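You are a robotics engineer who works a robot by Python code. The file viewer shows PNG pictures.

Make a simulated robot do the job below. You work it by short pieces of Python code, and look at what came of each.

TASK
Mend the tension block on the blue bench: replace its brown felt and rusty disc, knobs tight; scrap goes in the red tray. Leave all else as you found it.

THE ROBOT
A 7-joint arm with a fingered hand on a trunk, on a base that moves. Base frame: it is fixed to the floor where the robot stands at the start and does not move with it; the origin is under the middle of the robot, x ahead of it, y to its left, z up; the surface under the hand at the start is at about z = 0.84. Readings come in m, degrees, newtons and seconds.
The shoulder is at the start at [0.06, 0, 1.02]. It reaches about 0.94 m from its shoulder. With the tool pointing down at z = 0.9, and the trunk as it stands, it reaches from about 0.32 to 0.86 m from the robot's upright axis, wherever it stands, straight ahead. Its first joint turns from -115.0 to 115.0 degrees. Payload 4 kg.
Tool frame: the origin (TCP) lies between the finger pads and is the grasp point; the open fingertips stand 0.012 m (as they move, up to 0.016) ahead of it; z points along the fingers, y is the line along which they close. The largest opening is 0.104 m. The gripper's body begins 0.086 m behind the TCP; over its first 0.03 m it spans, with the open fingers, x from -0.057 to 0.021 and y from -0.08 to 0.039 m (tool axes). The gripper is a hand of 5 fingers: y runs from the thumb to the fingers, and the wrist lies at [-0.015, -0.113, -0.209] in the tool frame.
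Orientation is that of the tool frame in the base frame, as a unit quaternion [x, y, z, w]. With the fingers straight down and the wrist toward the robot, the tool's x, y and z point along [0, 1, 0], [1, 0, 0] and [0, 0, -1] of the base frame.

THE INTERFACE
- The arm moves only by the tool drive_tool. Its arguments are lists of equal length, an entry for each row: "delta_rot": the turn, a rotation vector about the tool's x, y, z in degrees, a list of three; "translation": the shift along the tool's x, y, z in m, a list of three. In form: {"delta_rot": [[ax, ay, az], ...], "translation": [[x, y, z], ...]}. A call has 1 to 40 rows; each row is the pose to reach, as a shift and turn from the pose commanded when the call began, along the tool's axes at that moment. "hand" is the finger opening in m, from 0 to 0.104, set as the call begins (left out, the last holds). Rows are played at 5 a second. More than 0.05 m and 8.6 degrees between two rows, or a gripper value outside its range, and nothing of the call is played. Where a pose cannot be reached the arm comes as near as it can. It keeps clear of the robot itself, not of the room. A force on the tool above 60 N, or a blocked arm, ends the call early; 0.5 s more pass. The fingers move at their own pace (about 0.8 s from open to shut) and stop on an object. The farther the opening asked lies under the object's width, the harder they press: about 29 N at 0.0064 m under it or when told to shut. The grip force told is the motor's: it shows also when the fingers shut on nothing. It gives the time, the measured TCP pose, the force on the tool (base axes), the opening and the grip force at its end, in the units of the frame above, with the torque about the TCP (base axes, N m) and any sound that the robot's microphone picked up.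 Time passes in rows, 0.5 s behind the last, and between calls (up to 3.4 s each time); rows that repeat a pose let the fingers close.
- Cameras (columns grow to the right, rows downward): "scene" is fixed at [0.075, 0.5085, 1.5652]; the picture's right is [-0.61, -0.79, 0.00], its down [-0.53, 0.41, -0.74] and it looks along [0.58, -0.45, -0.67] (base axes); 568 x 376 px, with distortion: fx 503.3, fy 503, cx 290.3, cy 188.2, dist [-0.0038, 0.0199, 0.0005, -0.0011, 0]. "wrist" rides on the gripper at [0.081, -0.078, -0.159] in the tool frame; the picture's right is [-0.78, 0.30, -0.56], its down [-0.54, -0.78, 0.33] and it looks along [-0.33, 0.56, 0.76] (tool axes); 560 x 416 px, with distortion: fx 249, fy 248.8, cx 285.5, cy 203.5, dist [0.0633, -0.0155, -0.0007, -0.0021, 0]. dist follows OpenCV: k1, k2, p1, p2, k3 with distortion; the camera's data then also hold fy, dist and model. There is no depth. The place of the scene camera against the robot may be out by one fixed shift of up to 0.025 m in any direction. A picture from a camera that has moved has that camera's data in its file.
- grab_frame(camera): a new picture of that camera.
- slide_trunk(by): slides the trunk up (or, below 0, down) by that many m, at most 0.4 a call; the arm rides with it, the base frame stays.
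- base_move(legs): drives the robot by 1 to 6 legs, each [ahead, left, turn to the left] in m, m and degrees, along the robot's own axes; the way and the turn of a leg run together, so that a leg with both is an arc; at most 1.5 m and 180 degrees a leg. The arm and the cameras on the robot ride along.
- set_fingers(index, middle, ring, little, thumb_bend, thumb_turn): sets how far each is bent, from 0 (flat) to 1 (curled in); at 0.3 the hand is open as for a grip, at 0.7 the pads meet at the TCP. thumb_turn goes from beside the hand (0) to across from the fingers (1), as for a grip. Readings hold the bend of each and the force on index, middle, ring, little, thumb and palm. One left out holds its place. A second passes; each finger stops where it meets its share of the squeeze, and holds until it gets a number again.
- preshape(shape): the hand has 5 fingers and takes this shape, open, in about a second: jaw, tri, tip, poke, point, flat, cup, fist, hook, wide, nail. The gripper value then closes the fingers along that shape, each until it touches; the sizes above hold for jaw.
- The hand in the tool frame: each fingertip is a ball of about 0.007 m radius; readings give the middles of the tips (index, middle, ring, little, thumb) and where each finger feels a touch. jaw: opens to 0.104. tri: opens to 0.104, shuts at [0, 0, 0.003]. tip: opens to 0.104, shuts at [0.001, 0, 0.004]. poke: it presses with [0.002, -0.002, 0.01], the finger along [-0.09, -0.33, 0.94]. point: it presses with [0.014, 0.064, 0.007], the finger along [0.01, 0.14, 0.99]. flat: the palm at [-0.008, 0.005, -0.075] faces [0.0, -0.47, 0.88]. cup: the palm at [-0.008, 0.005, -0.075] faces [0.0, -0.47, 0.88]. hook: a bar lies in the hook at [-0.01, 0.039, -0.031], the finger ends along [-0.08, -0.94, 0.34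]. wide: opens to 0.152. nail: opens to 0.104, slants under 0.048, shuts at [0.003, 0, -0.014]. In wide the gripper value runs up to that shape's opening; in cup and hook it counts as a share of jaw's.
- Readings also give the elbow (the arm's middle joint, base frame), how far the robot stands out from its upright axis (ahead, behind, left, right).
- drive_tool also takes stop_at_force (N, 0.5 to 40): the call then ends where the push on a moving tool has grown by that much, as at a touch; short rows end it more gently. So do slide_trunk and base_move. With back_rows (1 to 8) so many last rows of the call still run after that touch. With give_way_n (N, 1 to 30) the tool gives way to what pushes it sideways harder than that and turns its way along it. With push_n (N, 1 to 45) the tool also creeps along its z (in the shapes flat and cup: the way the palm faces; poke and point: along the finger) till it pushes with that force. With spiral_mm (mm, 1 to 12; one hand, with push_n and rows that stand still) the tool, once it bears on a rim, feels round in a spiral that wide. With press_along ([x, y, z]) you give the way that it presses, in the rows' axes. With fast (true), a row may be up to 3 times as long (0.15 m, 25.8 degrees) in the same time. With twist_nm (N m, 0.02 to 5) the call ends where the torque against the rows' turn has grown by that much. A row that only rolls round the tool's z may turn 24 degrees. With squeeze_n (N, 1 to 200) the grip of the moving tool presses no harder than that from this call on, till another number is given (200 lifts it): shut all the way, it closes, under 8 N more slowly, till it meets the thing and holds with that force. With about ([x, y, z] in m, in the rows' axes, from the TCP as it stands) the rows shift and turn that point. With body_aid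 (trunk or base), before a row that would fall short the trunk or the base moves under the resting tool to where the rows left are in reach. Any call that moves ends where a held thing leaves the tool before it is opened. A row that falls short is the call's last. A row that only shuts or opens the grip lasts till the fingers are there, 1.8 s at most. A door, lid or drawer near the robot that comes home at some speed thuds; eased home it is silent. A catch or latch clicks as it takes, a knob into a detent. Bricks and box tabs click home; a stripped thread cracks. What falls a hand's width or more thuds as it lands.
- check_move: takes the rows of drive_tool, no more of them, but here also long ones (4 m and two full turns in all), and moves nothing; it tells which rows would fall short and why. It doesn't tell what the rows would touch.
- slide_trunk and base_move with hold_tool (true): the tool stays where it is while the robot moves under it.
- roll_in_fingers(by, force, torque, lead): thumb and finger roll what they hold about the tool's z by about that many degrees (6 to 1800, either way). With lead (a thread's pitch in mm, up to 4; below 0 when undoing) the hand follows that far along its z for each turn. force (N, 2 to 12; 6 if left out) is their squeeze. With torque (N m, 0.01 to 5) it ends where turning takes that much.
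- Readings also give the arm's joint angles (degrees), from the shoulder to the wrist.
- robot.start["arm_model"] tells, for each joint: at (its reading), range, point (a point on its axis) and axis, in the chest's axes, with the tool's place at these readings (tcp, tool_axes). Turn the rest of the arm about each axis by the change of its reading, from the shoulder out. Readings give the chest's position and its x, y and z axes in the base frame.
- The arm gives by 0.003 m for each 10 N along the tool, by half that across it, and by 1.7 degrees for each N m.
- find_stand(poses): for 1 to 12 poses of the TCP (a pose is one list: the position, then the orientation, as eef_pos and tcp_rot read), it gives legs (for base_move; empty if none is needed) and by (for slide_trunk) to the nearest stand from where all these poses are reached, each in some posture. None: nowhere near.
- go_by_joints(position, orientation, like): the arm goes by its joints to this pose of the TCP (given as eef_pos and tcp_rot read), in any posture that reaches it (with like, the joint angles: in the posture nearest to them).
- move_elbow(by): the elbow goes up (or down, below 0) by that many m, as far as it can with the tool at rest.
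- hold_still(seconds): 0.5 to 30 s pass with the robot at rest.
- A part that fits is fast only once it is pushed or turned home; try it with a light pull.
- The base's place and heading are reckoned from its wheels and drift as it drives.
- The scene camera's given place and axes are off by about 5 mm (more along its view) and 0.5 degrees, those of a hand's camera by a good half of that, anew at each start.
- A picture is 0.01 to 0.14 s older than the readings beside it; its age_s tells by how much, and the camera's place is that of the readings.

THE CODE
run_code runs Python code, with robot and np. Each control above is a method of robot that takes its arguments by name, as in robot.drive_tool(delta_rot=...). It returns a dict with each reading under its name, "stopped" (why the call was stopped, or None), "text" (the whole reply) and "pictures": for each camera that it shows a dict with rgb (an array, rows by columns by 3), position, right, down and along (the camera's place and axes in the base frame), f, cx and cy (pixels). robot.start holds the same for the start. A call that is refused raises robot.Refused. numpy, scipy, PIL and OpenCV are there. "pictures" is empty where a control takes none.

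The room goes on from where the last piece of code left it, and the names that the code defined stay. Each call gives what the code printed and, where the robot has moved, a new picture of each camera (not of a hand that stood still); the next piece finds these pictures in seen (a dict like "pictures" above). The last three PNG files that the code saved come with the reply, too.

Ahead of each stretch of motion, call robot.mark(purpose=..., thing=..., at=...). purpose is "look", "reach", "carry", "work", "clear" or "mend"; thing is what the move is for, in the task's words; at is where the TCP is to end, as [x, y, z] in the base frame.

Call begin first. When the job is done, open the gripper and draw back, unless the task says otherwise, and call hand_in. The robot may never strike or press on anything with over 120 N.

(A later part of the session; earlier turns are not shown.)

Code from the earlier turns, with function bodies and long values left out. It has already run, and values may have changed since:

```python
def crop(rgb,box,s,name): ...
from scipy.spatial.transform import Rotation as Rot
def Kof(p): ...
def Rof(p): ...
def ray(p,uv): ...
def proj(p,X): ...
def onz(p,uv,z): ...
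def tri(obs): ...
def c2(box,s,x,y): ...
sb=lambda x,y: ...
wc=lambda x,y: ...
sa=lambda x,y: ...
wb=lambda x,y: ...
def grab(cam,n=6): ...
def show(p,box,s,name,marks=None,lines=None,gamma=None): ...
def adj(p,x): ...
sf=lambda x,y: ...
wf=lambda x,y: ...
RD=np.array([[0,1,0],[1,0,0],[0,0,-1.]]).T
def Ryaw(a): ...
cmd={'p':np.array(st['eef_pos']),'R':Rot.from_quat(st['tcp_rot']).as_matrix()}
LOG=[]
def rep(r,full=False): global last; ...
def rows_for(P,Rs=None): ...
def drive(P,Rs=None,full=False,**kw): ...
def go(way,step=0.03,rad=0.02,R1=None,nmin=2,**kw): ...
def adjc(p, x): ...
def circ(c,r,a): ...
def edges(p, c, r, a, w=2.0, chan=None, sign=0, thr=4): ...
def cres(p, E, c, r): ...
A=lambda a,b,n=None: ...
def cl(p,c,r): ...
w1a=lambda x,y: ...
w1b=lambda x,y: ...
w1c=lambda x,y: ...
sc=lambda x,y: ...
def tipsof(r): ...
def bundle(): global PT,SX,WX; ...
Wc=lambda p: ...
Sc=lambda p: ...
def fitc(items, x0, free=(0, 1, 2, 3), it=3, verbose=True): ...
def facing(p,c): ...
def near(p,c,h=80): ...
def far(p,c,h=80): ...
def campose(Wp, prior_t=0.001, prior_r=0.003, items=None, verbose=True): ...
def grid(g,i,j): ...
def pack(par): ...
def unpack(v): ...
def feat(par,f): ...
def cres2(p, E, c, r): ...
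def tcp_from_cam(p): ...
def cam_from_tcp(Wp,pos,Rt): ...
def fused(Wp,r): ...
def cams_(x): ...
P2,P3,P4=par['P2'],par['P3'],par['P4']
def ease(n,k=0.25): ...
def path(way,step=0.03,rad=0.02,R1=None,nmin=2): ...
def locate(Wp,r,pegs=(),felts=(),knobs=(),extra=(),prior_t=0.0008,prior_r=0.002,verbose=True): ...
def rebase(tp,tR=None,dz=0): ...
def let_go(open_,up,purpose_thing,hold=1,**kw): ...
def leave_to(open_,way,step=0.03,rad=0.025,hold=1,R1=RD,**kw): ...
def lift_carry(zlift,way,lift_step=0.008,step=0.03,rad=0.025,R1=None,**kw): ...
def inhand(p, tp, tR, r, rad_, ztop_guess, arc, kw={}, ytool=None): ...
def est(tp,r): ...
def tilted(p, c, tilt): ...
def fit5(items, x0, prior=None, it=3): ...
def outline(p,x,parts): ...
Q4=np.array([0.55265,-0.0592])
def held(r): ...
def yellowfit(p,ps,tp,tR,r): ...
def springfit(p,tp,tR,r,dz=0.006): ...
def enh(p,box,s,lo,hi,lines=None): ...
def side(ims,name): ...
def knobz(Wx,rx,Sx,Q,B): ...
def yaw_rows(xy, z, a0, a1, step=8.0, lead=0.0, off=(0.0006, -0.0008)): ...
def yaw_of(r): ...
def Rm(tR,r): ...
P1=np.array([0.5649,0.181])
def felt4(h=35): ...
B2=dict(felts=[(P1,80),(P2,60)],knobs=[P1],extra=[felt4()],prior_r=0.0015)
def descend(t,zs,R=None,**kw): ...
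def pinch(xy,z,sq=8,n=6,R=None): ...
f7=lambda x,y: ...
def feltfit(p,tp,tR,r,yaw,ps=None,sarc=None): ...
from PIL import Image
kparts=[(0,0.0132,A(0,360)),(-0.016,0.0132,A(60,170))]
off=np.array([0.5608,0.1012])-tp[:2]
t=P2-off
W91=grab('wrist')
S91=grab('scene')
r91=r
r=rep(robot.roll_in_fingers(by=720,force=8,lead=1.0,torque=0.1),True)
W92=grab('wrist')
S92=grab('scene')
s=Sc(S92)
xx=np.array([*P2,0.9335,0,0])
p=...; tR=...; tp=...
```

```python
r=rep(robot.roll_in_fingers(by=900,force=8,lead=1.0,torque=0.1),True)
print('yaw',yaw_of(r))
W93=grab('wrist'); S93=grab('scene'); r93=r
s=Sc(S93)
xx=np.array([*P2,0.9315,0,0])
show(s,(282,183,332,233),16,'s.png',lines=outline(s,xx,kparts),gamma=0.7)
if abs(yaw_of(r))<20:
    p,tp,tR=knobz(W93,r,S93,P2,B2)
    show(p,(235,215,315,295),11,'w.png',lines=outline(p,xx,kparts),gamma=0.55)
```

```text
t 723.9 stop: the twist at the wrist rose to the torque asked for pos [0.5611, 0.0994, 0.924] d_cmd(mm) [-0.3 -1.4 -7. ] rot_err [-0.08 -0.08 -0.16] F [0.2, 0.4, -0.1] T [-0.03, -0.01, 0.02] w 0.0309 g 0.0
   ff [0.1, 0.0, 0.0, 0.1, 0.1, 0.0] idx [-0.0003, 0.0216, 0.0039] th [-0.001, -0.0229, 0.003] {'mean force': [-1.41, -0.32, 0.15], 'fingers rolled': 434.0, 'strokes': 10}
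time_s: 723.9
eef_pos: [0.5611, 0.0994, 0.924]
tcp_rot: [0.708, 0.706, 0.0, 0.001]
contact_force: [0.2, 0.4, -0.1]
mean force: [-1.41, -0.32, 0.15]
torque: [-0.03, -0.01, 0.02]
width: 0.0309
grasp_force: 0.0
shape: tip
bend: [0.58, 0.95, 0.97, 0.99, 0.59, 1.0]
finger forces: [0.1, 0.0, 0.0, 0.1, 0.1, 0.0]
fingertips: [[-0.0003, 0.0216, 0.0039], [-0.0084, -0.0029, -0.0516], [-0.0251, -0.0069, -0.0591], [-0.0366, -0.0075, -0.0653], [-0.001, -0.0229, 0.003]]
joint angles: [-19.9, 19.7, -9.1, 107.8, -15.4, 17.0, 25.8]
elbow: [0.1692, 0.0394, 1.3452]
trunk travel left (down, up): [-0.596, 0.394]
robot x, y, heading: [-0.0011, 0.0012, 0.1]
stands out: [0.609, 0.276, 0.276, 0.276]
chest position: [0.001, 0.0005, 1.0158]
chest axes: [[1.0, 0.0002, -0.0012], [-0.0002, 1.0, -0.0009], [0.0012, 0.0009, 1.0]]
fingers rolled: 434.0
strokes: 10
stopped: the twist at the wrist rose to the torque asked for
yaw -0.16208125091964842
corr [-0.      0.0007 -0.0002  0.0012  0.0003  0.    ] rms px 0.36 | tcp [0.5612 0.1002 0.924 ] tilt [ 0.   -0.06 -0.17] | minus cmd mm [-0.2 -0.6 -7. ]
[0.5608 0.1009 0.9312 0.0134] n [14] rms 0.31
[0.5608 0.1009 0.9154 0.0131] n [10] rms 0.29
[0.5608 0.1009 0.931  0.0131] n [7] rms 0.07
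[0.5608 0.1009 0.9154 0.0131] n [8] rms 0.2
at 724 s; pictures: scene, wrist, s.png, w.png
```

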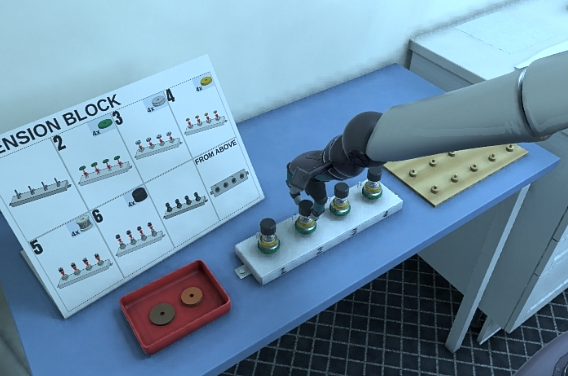

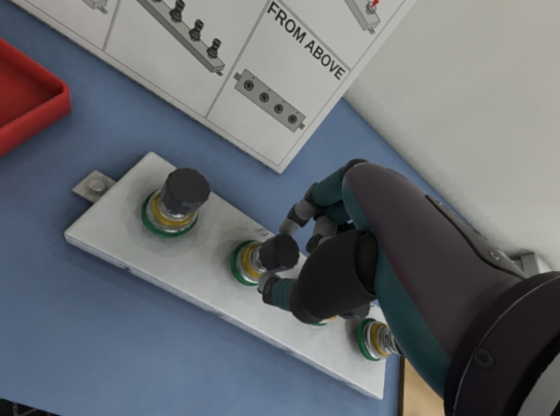

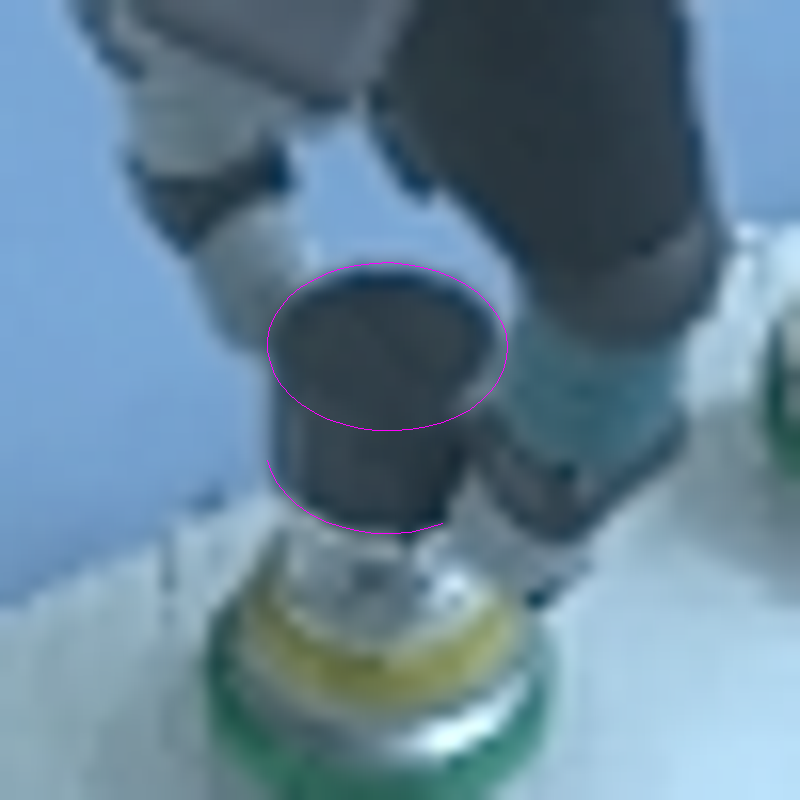

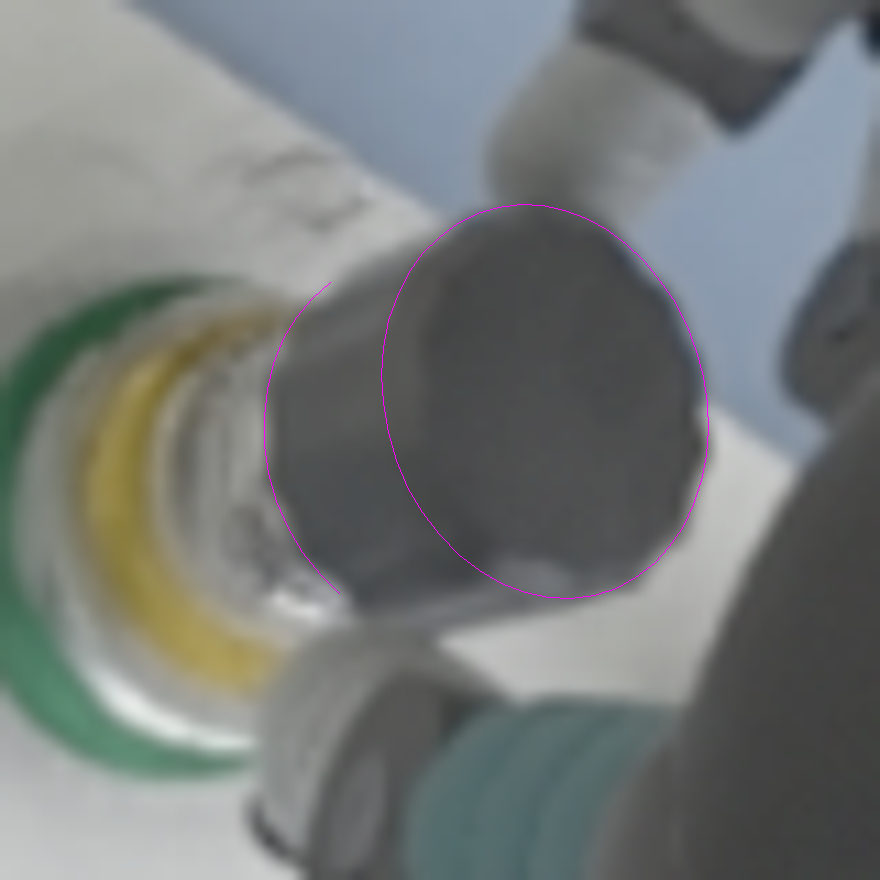

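```python
rebase(est(tp,r),Rm(tR,r))
t=P2-np.array([-0.0008,0.0004]); 
r=drive([[*t,0.9265]]*4,[RD]*4,hand=0.0,squeeze_n=25)
Wa=grab('wrist')
if held(r):
    P,Rs=yaw_rows(P2,0.9265,0,-60,step=3.0,lead=0.0,off=(0.0004,-0.0008))
    r=drive(P,Rs,twist_nm=0.28)
    print('yaw',yaw_of(r))
W94=grab('wrist'); S94=grab('scene'); r94=r
s=Sc(S94)
show(s,(282,183,332,233),16,'s.png',lines=outline(s,xx,kparts),gamma=0.7)
show(Wc(W94),(235,215,315,295),11,'w.png',gamma=0.55)
show(Wc(Wa),(235,215,315,295),11,'w0.png',gamma=0.55)
```

```text
t 725.3 stop: None pos [0.5616, 0.0996, 0.9265] d_cmd(mm) [-0.  -0.9  0. ] rot_err [-0.08 -0.08 -0.32] F [-2.2, -1.5, 0.6] T [-0.01, -0.05, -0.07] w 0.019 g 25.3
   ff [21.4, 0.0, 0.0, 0.0, 23.3, 0.0] idx [0.0011, 0.0169, 0.0041] th [0.0008, -0.0183, 0.0029] {'mean force': [-0.68, -0.49, -0.15], 'touch': [[0.001, 0.0126, 0.0044], None, None, None, [0.0, -0.0131, 0.0022]], "joints allow a turn about the tool's z of": [170.0, -200.0]}
t 728.5 stop: stopped in row 10: the torque grew by the amount asked; the commanded pose is now the measured one pos [0.5616, 0.0996, 0.9267] d_cmd(mm) [ 0.7 -0.5  0.2] rot_err [-0.14  0.08 32.93] F [-1.2, 0.6, 0.2] T [-0.03, 0.02, 0.28] w 0.0177 g 24.9
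   ff [25.6, 0.0, 0.0, 0.0, 26.6, 0.1] idx [0.0008, 0.0168, 0.0025] th [-0.0017, -0.0178, 0.0032] {'touch': [[0.0002, 0.0137, 0.0026], None, None, None, [-0.0023, -0.013, 0.0016]], "joints allow a turn about the tool's z of": [140.0, -220.0], 'stopped in row 10': 'the torque grew by the amount asked; the commanded pose is now the measured one'}
time_s: 728.5
eef_pos: [0.5616, 0.0996, 0.9267]
tcp_rot: [0.853, 0.522, -0.001, 0.001]
contact_force: [-1.2, 0.6, 0.2]
torque: [-0.03, 0.02, 0.28]
width: 0.0177
grasp_force: 24.9
shape: tip
bend: [0.63, 1.0, 1.0, 1.0, 0.62, 1.0]
finger forces: [25.6, 0.0, 0.0, 0.0, 26.6, 0.1]
fingertips: [[0.0008, 0.0168, 0.0025], [-0.0084, -0.0035, -0.0581], [-0.0252, -0.0036, -0.0652], [-0.0368, -0.0052, -0.0696], [-0.0017, -0.0178, 0.0032]]
touch: [[0.0002, 0.0137, 0.0026], -, -, -, [-0.0023, -0.013, 0.0016]]
joint angles: [-44.9, 25.1, -31.9, 103.7, -25.9, 30.0, 65.4]
elbow: [0.1665, 0.1055, 1.3354]
joints allow a turn about the tool's z of: [140.0, -220.0]
trunk travel left (down, up): [-0.596, 0.394]
robot x, y, heading: [-0.0011, 0.0012, 0.1]
stands out: [0.606, 0.276, 0.276, 0.276]
chest position: [0.0011, 0.0008, 1.0158]
chest axes: [[1.0, -0.0001, -0.0013], [0.0001, 1.0, -0.0013], [0.0013, 0.0013, 1.0]]
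stopped in row 10: the torque grew by the amount asked; the commanded pose is now the measured one
yaw -27.07023577761006
at 728 s; pictures: scene, wrist, s.png, w.png, w0.png
```

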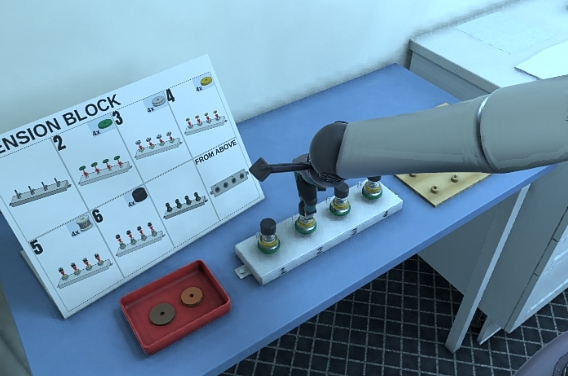

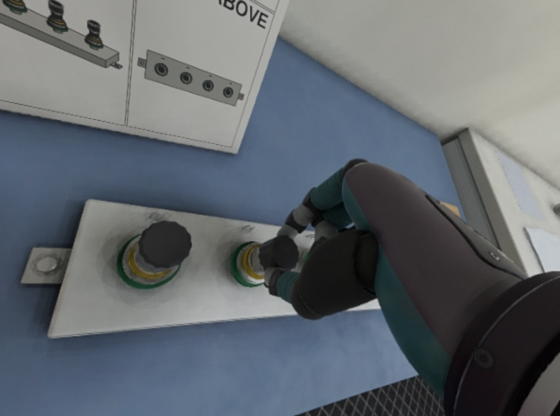

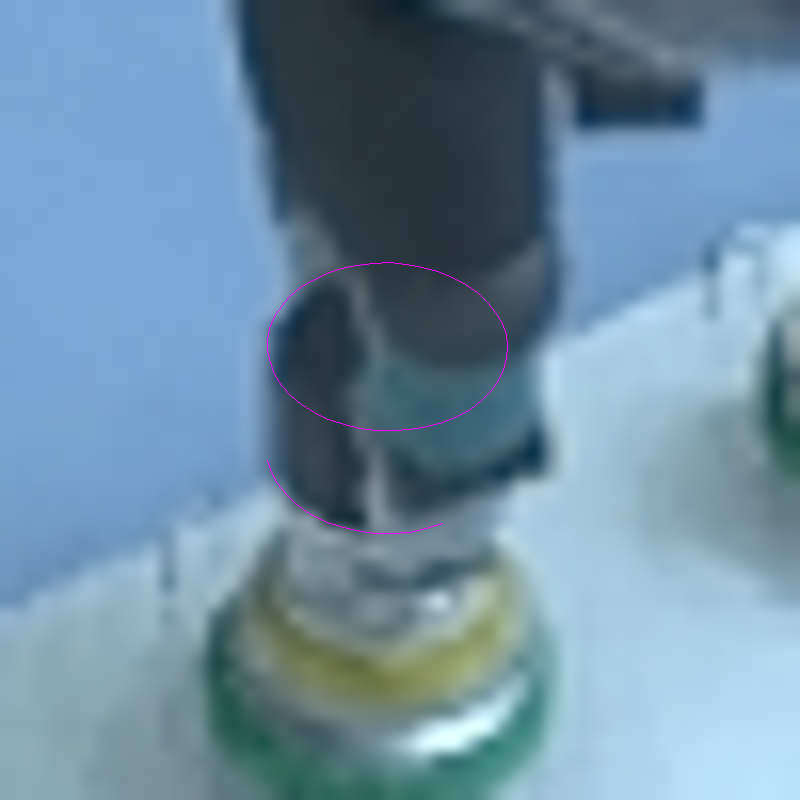

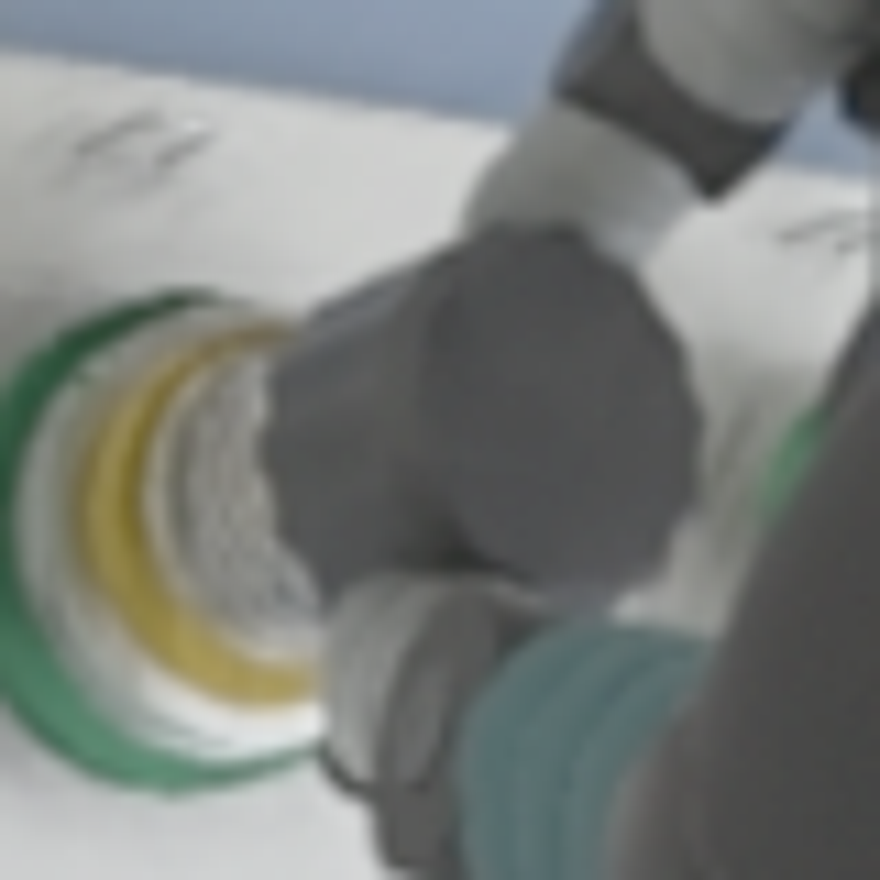

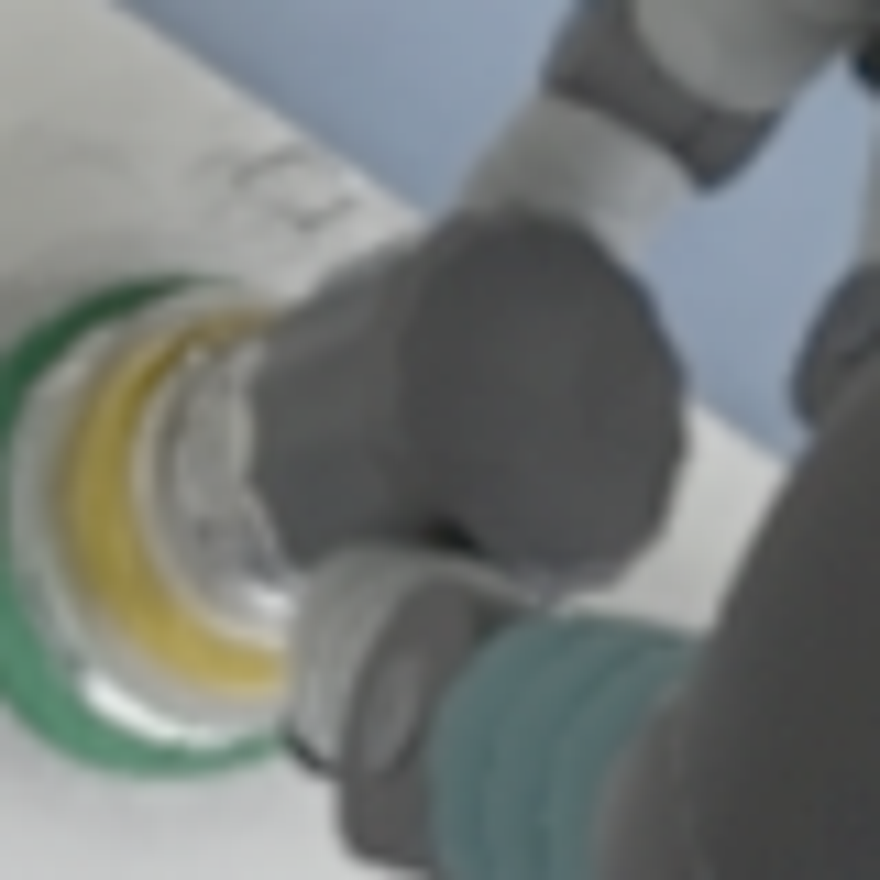

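```python
rebase(np.array(r['eef_pos']),Rot.from_quat(r['tcp_rot']).as_matrix())
c=cmd['p'].copy()
robot.mark(purpose='clear',thing='knob of post 2',at=[0.47,0.02,1.04])
P,Rs=path([[c[0],c[1],0.985],[0.47,0.02,1.04]],0.025,0.03,RD)
R0=cmd['R']; n=len(P)
r=drive([c,c]+P,[R0,R0]+Rs,hand=0.06,squeeze_n=200)
W95=grab('wrist'); S95=grab('scene'); r95=r
s=Sc(S95)
for Q in (P1,P2,P3,Q4):
    a,_=fitc([(s,far(s,Q,25),{})],[*Q,0.932,0.0131],free=(2,),verbose=False); b,_=fitc([(s,near(s,Q,30)-0.35,{})],[*Q,0.916,0.0131],free=(2,),verbose=False)
    print(Q,'top',a[2].round(4),'bottom',b[2].round(4))
show(s,(225,150,415,295),6,'s.png')
show(s,(100,245,250,365),6,'s2.png')
Image.fromarray(W95['rgb']).resize((1120,832),Image.LANCZOS).save('w.png')
```

```text
t 732.7 stop: None pos [0.4693, 0.0203, 1.0394] d_cmd(mm) [-0.7  0.3 -0.6] rot_err [ 0.08 -0.41 -0.16] F [-0.3, -0.3, 0.0] T [-0.01, 0.03, -0.01] w 0.0617 g 0.0
   ff [0.1, 0.0, 0.0, 0.0, 0.1, 0.0] idx [0.0002, 0.038, 0.0042] th [-0.0012, -0.038, 0.0033] {"joints allow a turn about the tool's z of": [170.0, -180.0]}
[0.5649 0.181 ] top 0.9314 bottom 0.9157
[0.5608 0.1009] top 0.9312 bottom 0.9155
[0.5567 0.0209] top 0.9317 bottom 0.9157
[ 0.5526 -0.0592] top 0.9322 bottom 0.9157
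at 733 s; pictures: scene, wrist, s.png, s2.png, w.png
```

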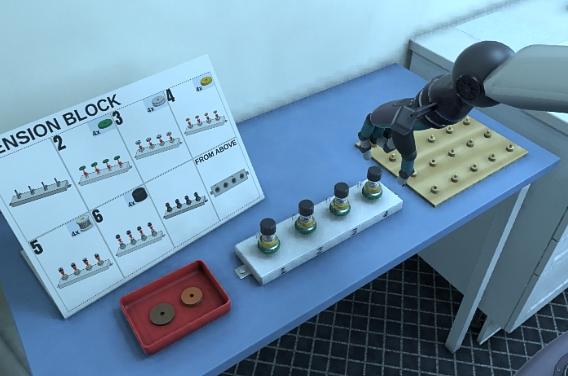

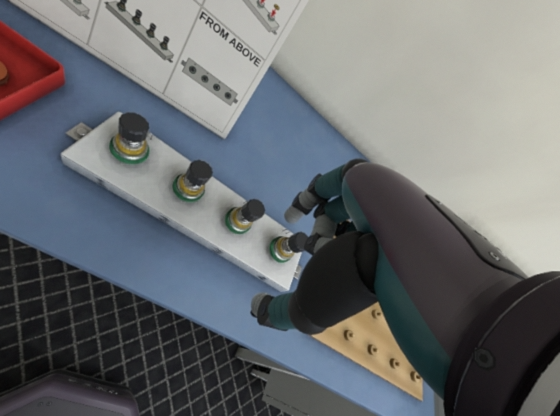

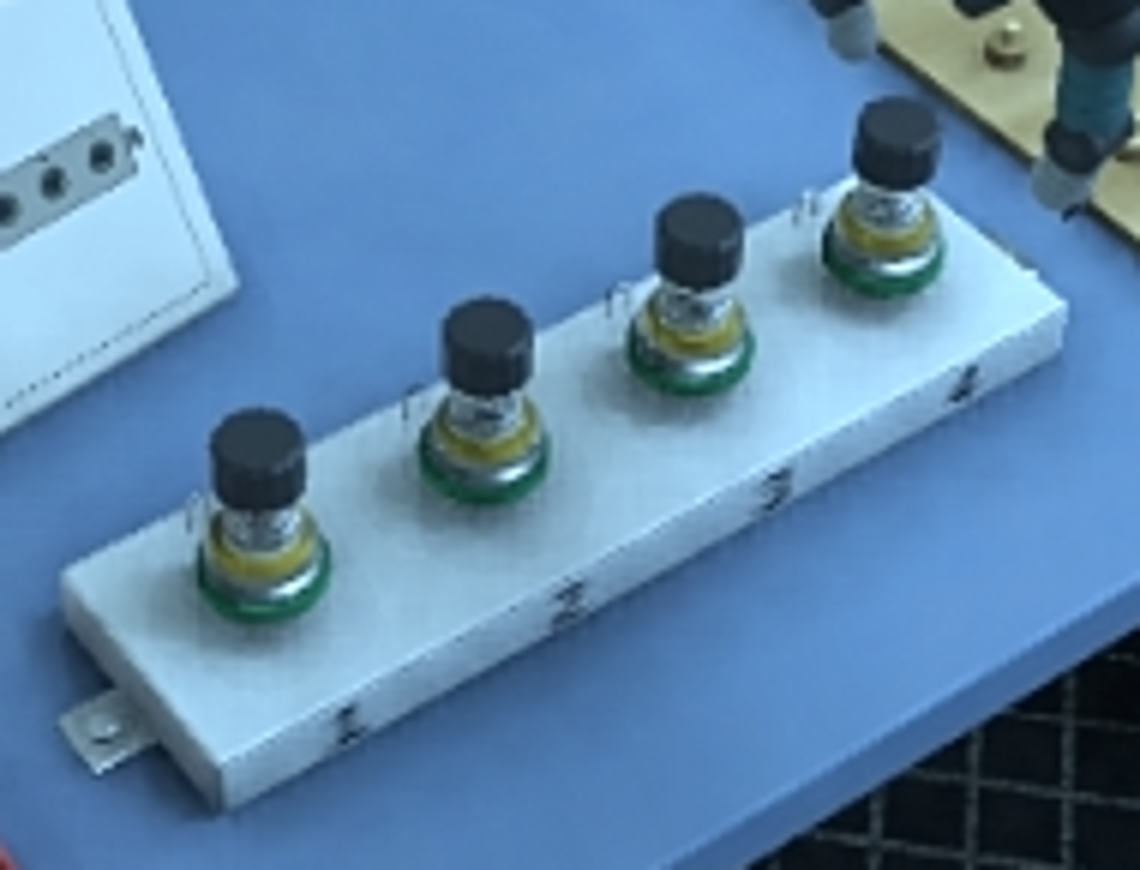

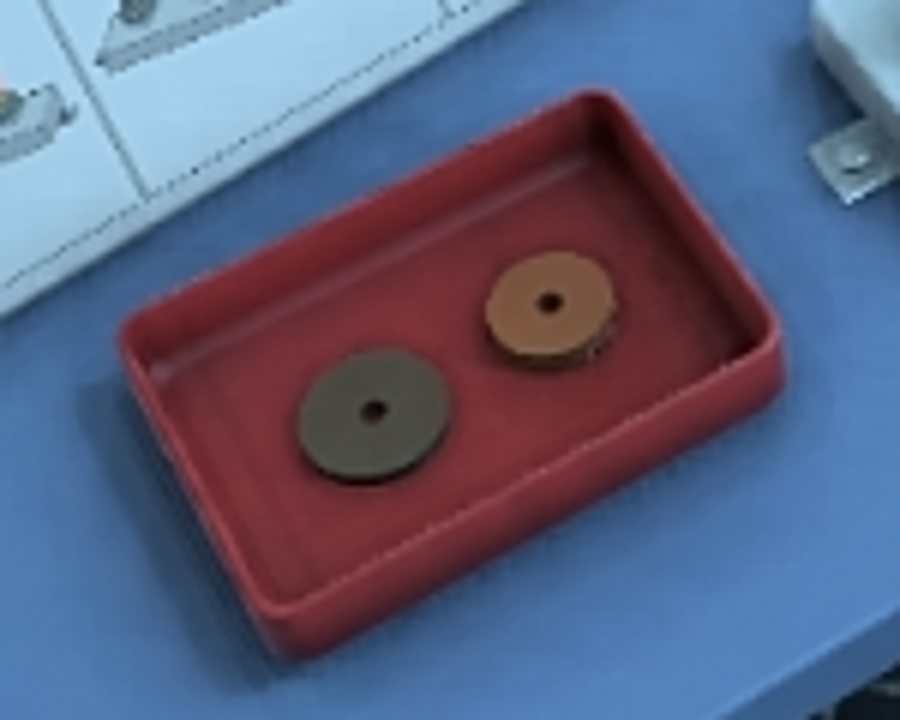

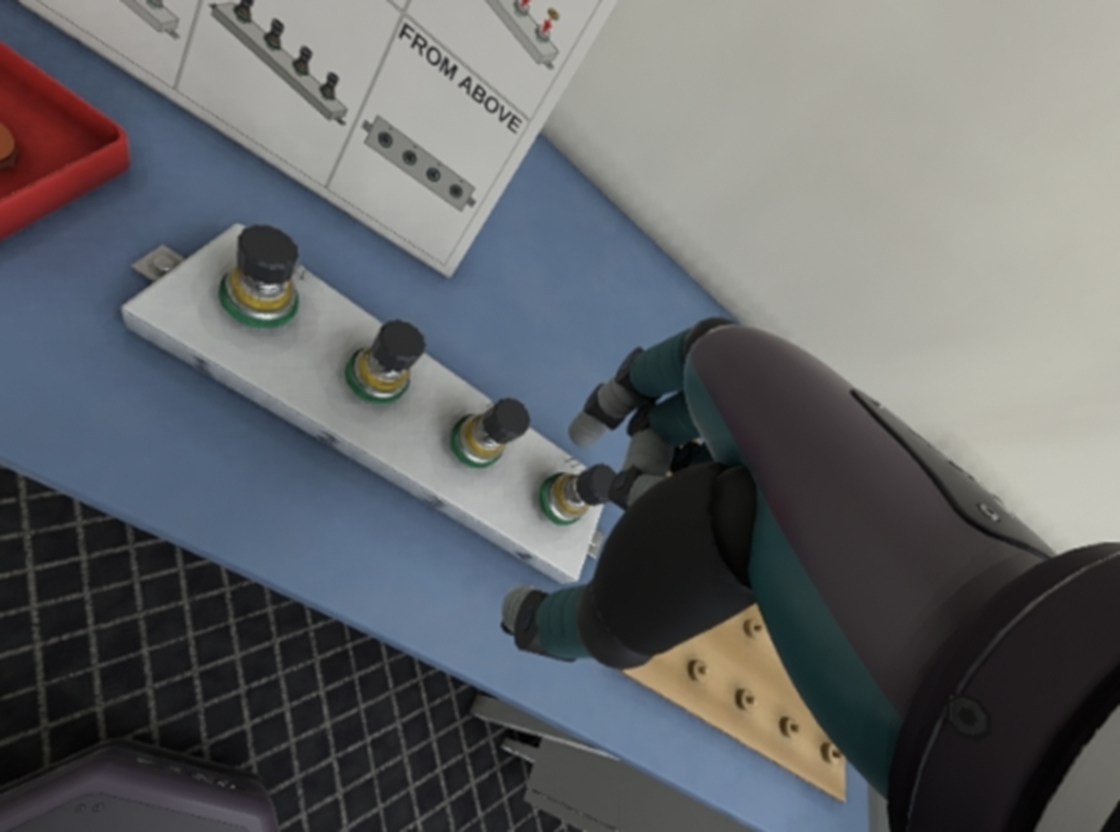

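```python
s0=Sc(robot.start['pictures']['scene'])
for Q in (P1,P2,P3,Q4):
    out=[]
    for cam in (s0,s):
        try:
            a,_=fitc([(cam,far(cam,Q,25),{})],[*Q,0.932,0.0131],free=(2,),verbose=False); b,_=fitc([(cam,near(cam,Q,30)-0.35,{})],[*Q,0.916,0.0131],free=(2,),verbose=False)
            out.append((a[2].round(4),b[2].round(4)))
        except Exception as e: out.append(None)
    print(Q,'start/now',out)
a=s0['rgb'].astype(float); b=s['rgb'].astype(float)
d=np.clip(np.abs(a-b).max(2)*3,0,255).astype(np.uint8)
Image.fromarray(np.vstack([np.hstack([s0['rgb'],s['rgb']]),np.hstack([np.dstack([d]*3),((a+b)/2).astype(np.uint8)])])).save('cmp.png')
print([ (l['time_s'],[x for x in l['text'].split('\n') if 'sound' in x.lower() or 'heard' in x.lower()]) for l in LOG if 'sound' in l['text'].lower() or 'heard' in l['text'].lower()])
```

```text
[0.5649 0.181 ] start/now [(np.float64(0.9314), np.float64(0.9157)), (np.float64(0.9314), np.float64(0.9157))]
[0.5608 0.1009] start/now [(np.float64(0.9312), np.float64(0.9154)), (np.float64(0.9312), np.float64(0.9155))]
[0.5567 0.0209] start/now [(np.float64(0.9317), np.float64(0.9157)), (np.float64(0.9317), np.float64(0.9157))]
[ 0.5526 -0.0592] start/now [(np.float64(0.9322), np.float64(0.9157)), (np.float64(0.9322), np.float64(0.9157))]
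[]
at 733 s; pictures: cmp.png
```

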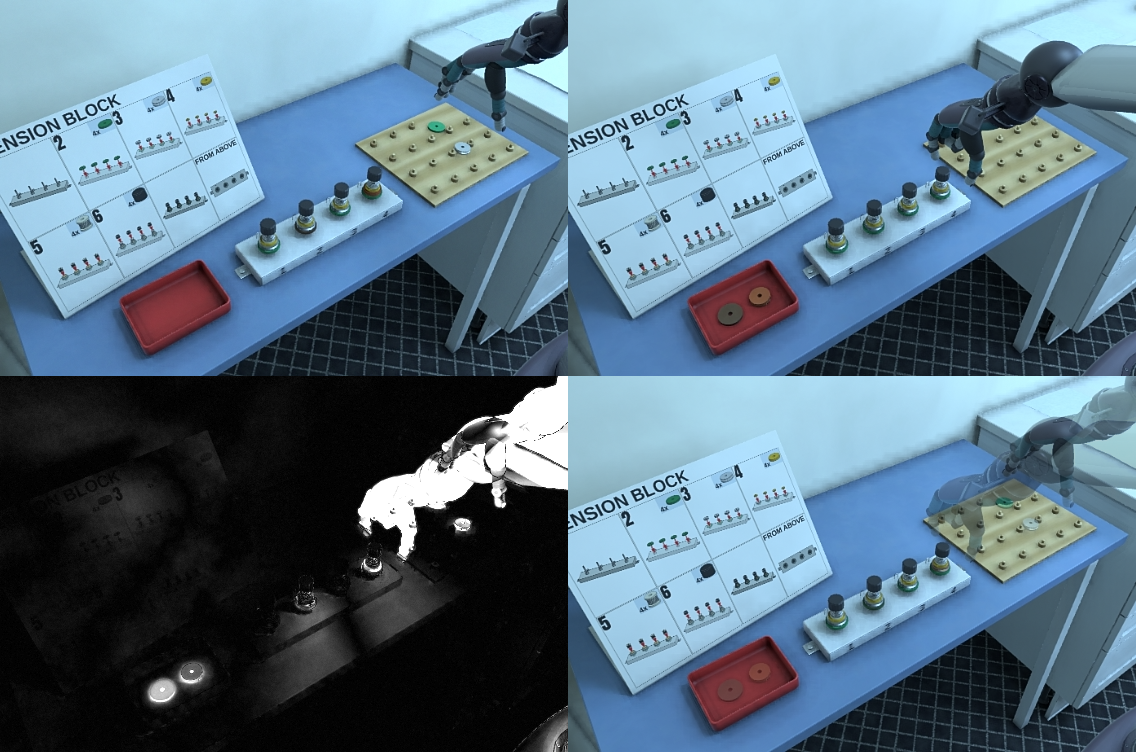

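Request:
hand_in()

```text
Handed in.
```

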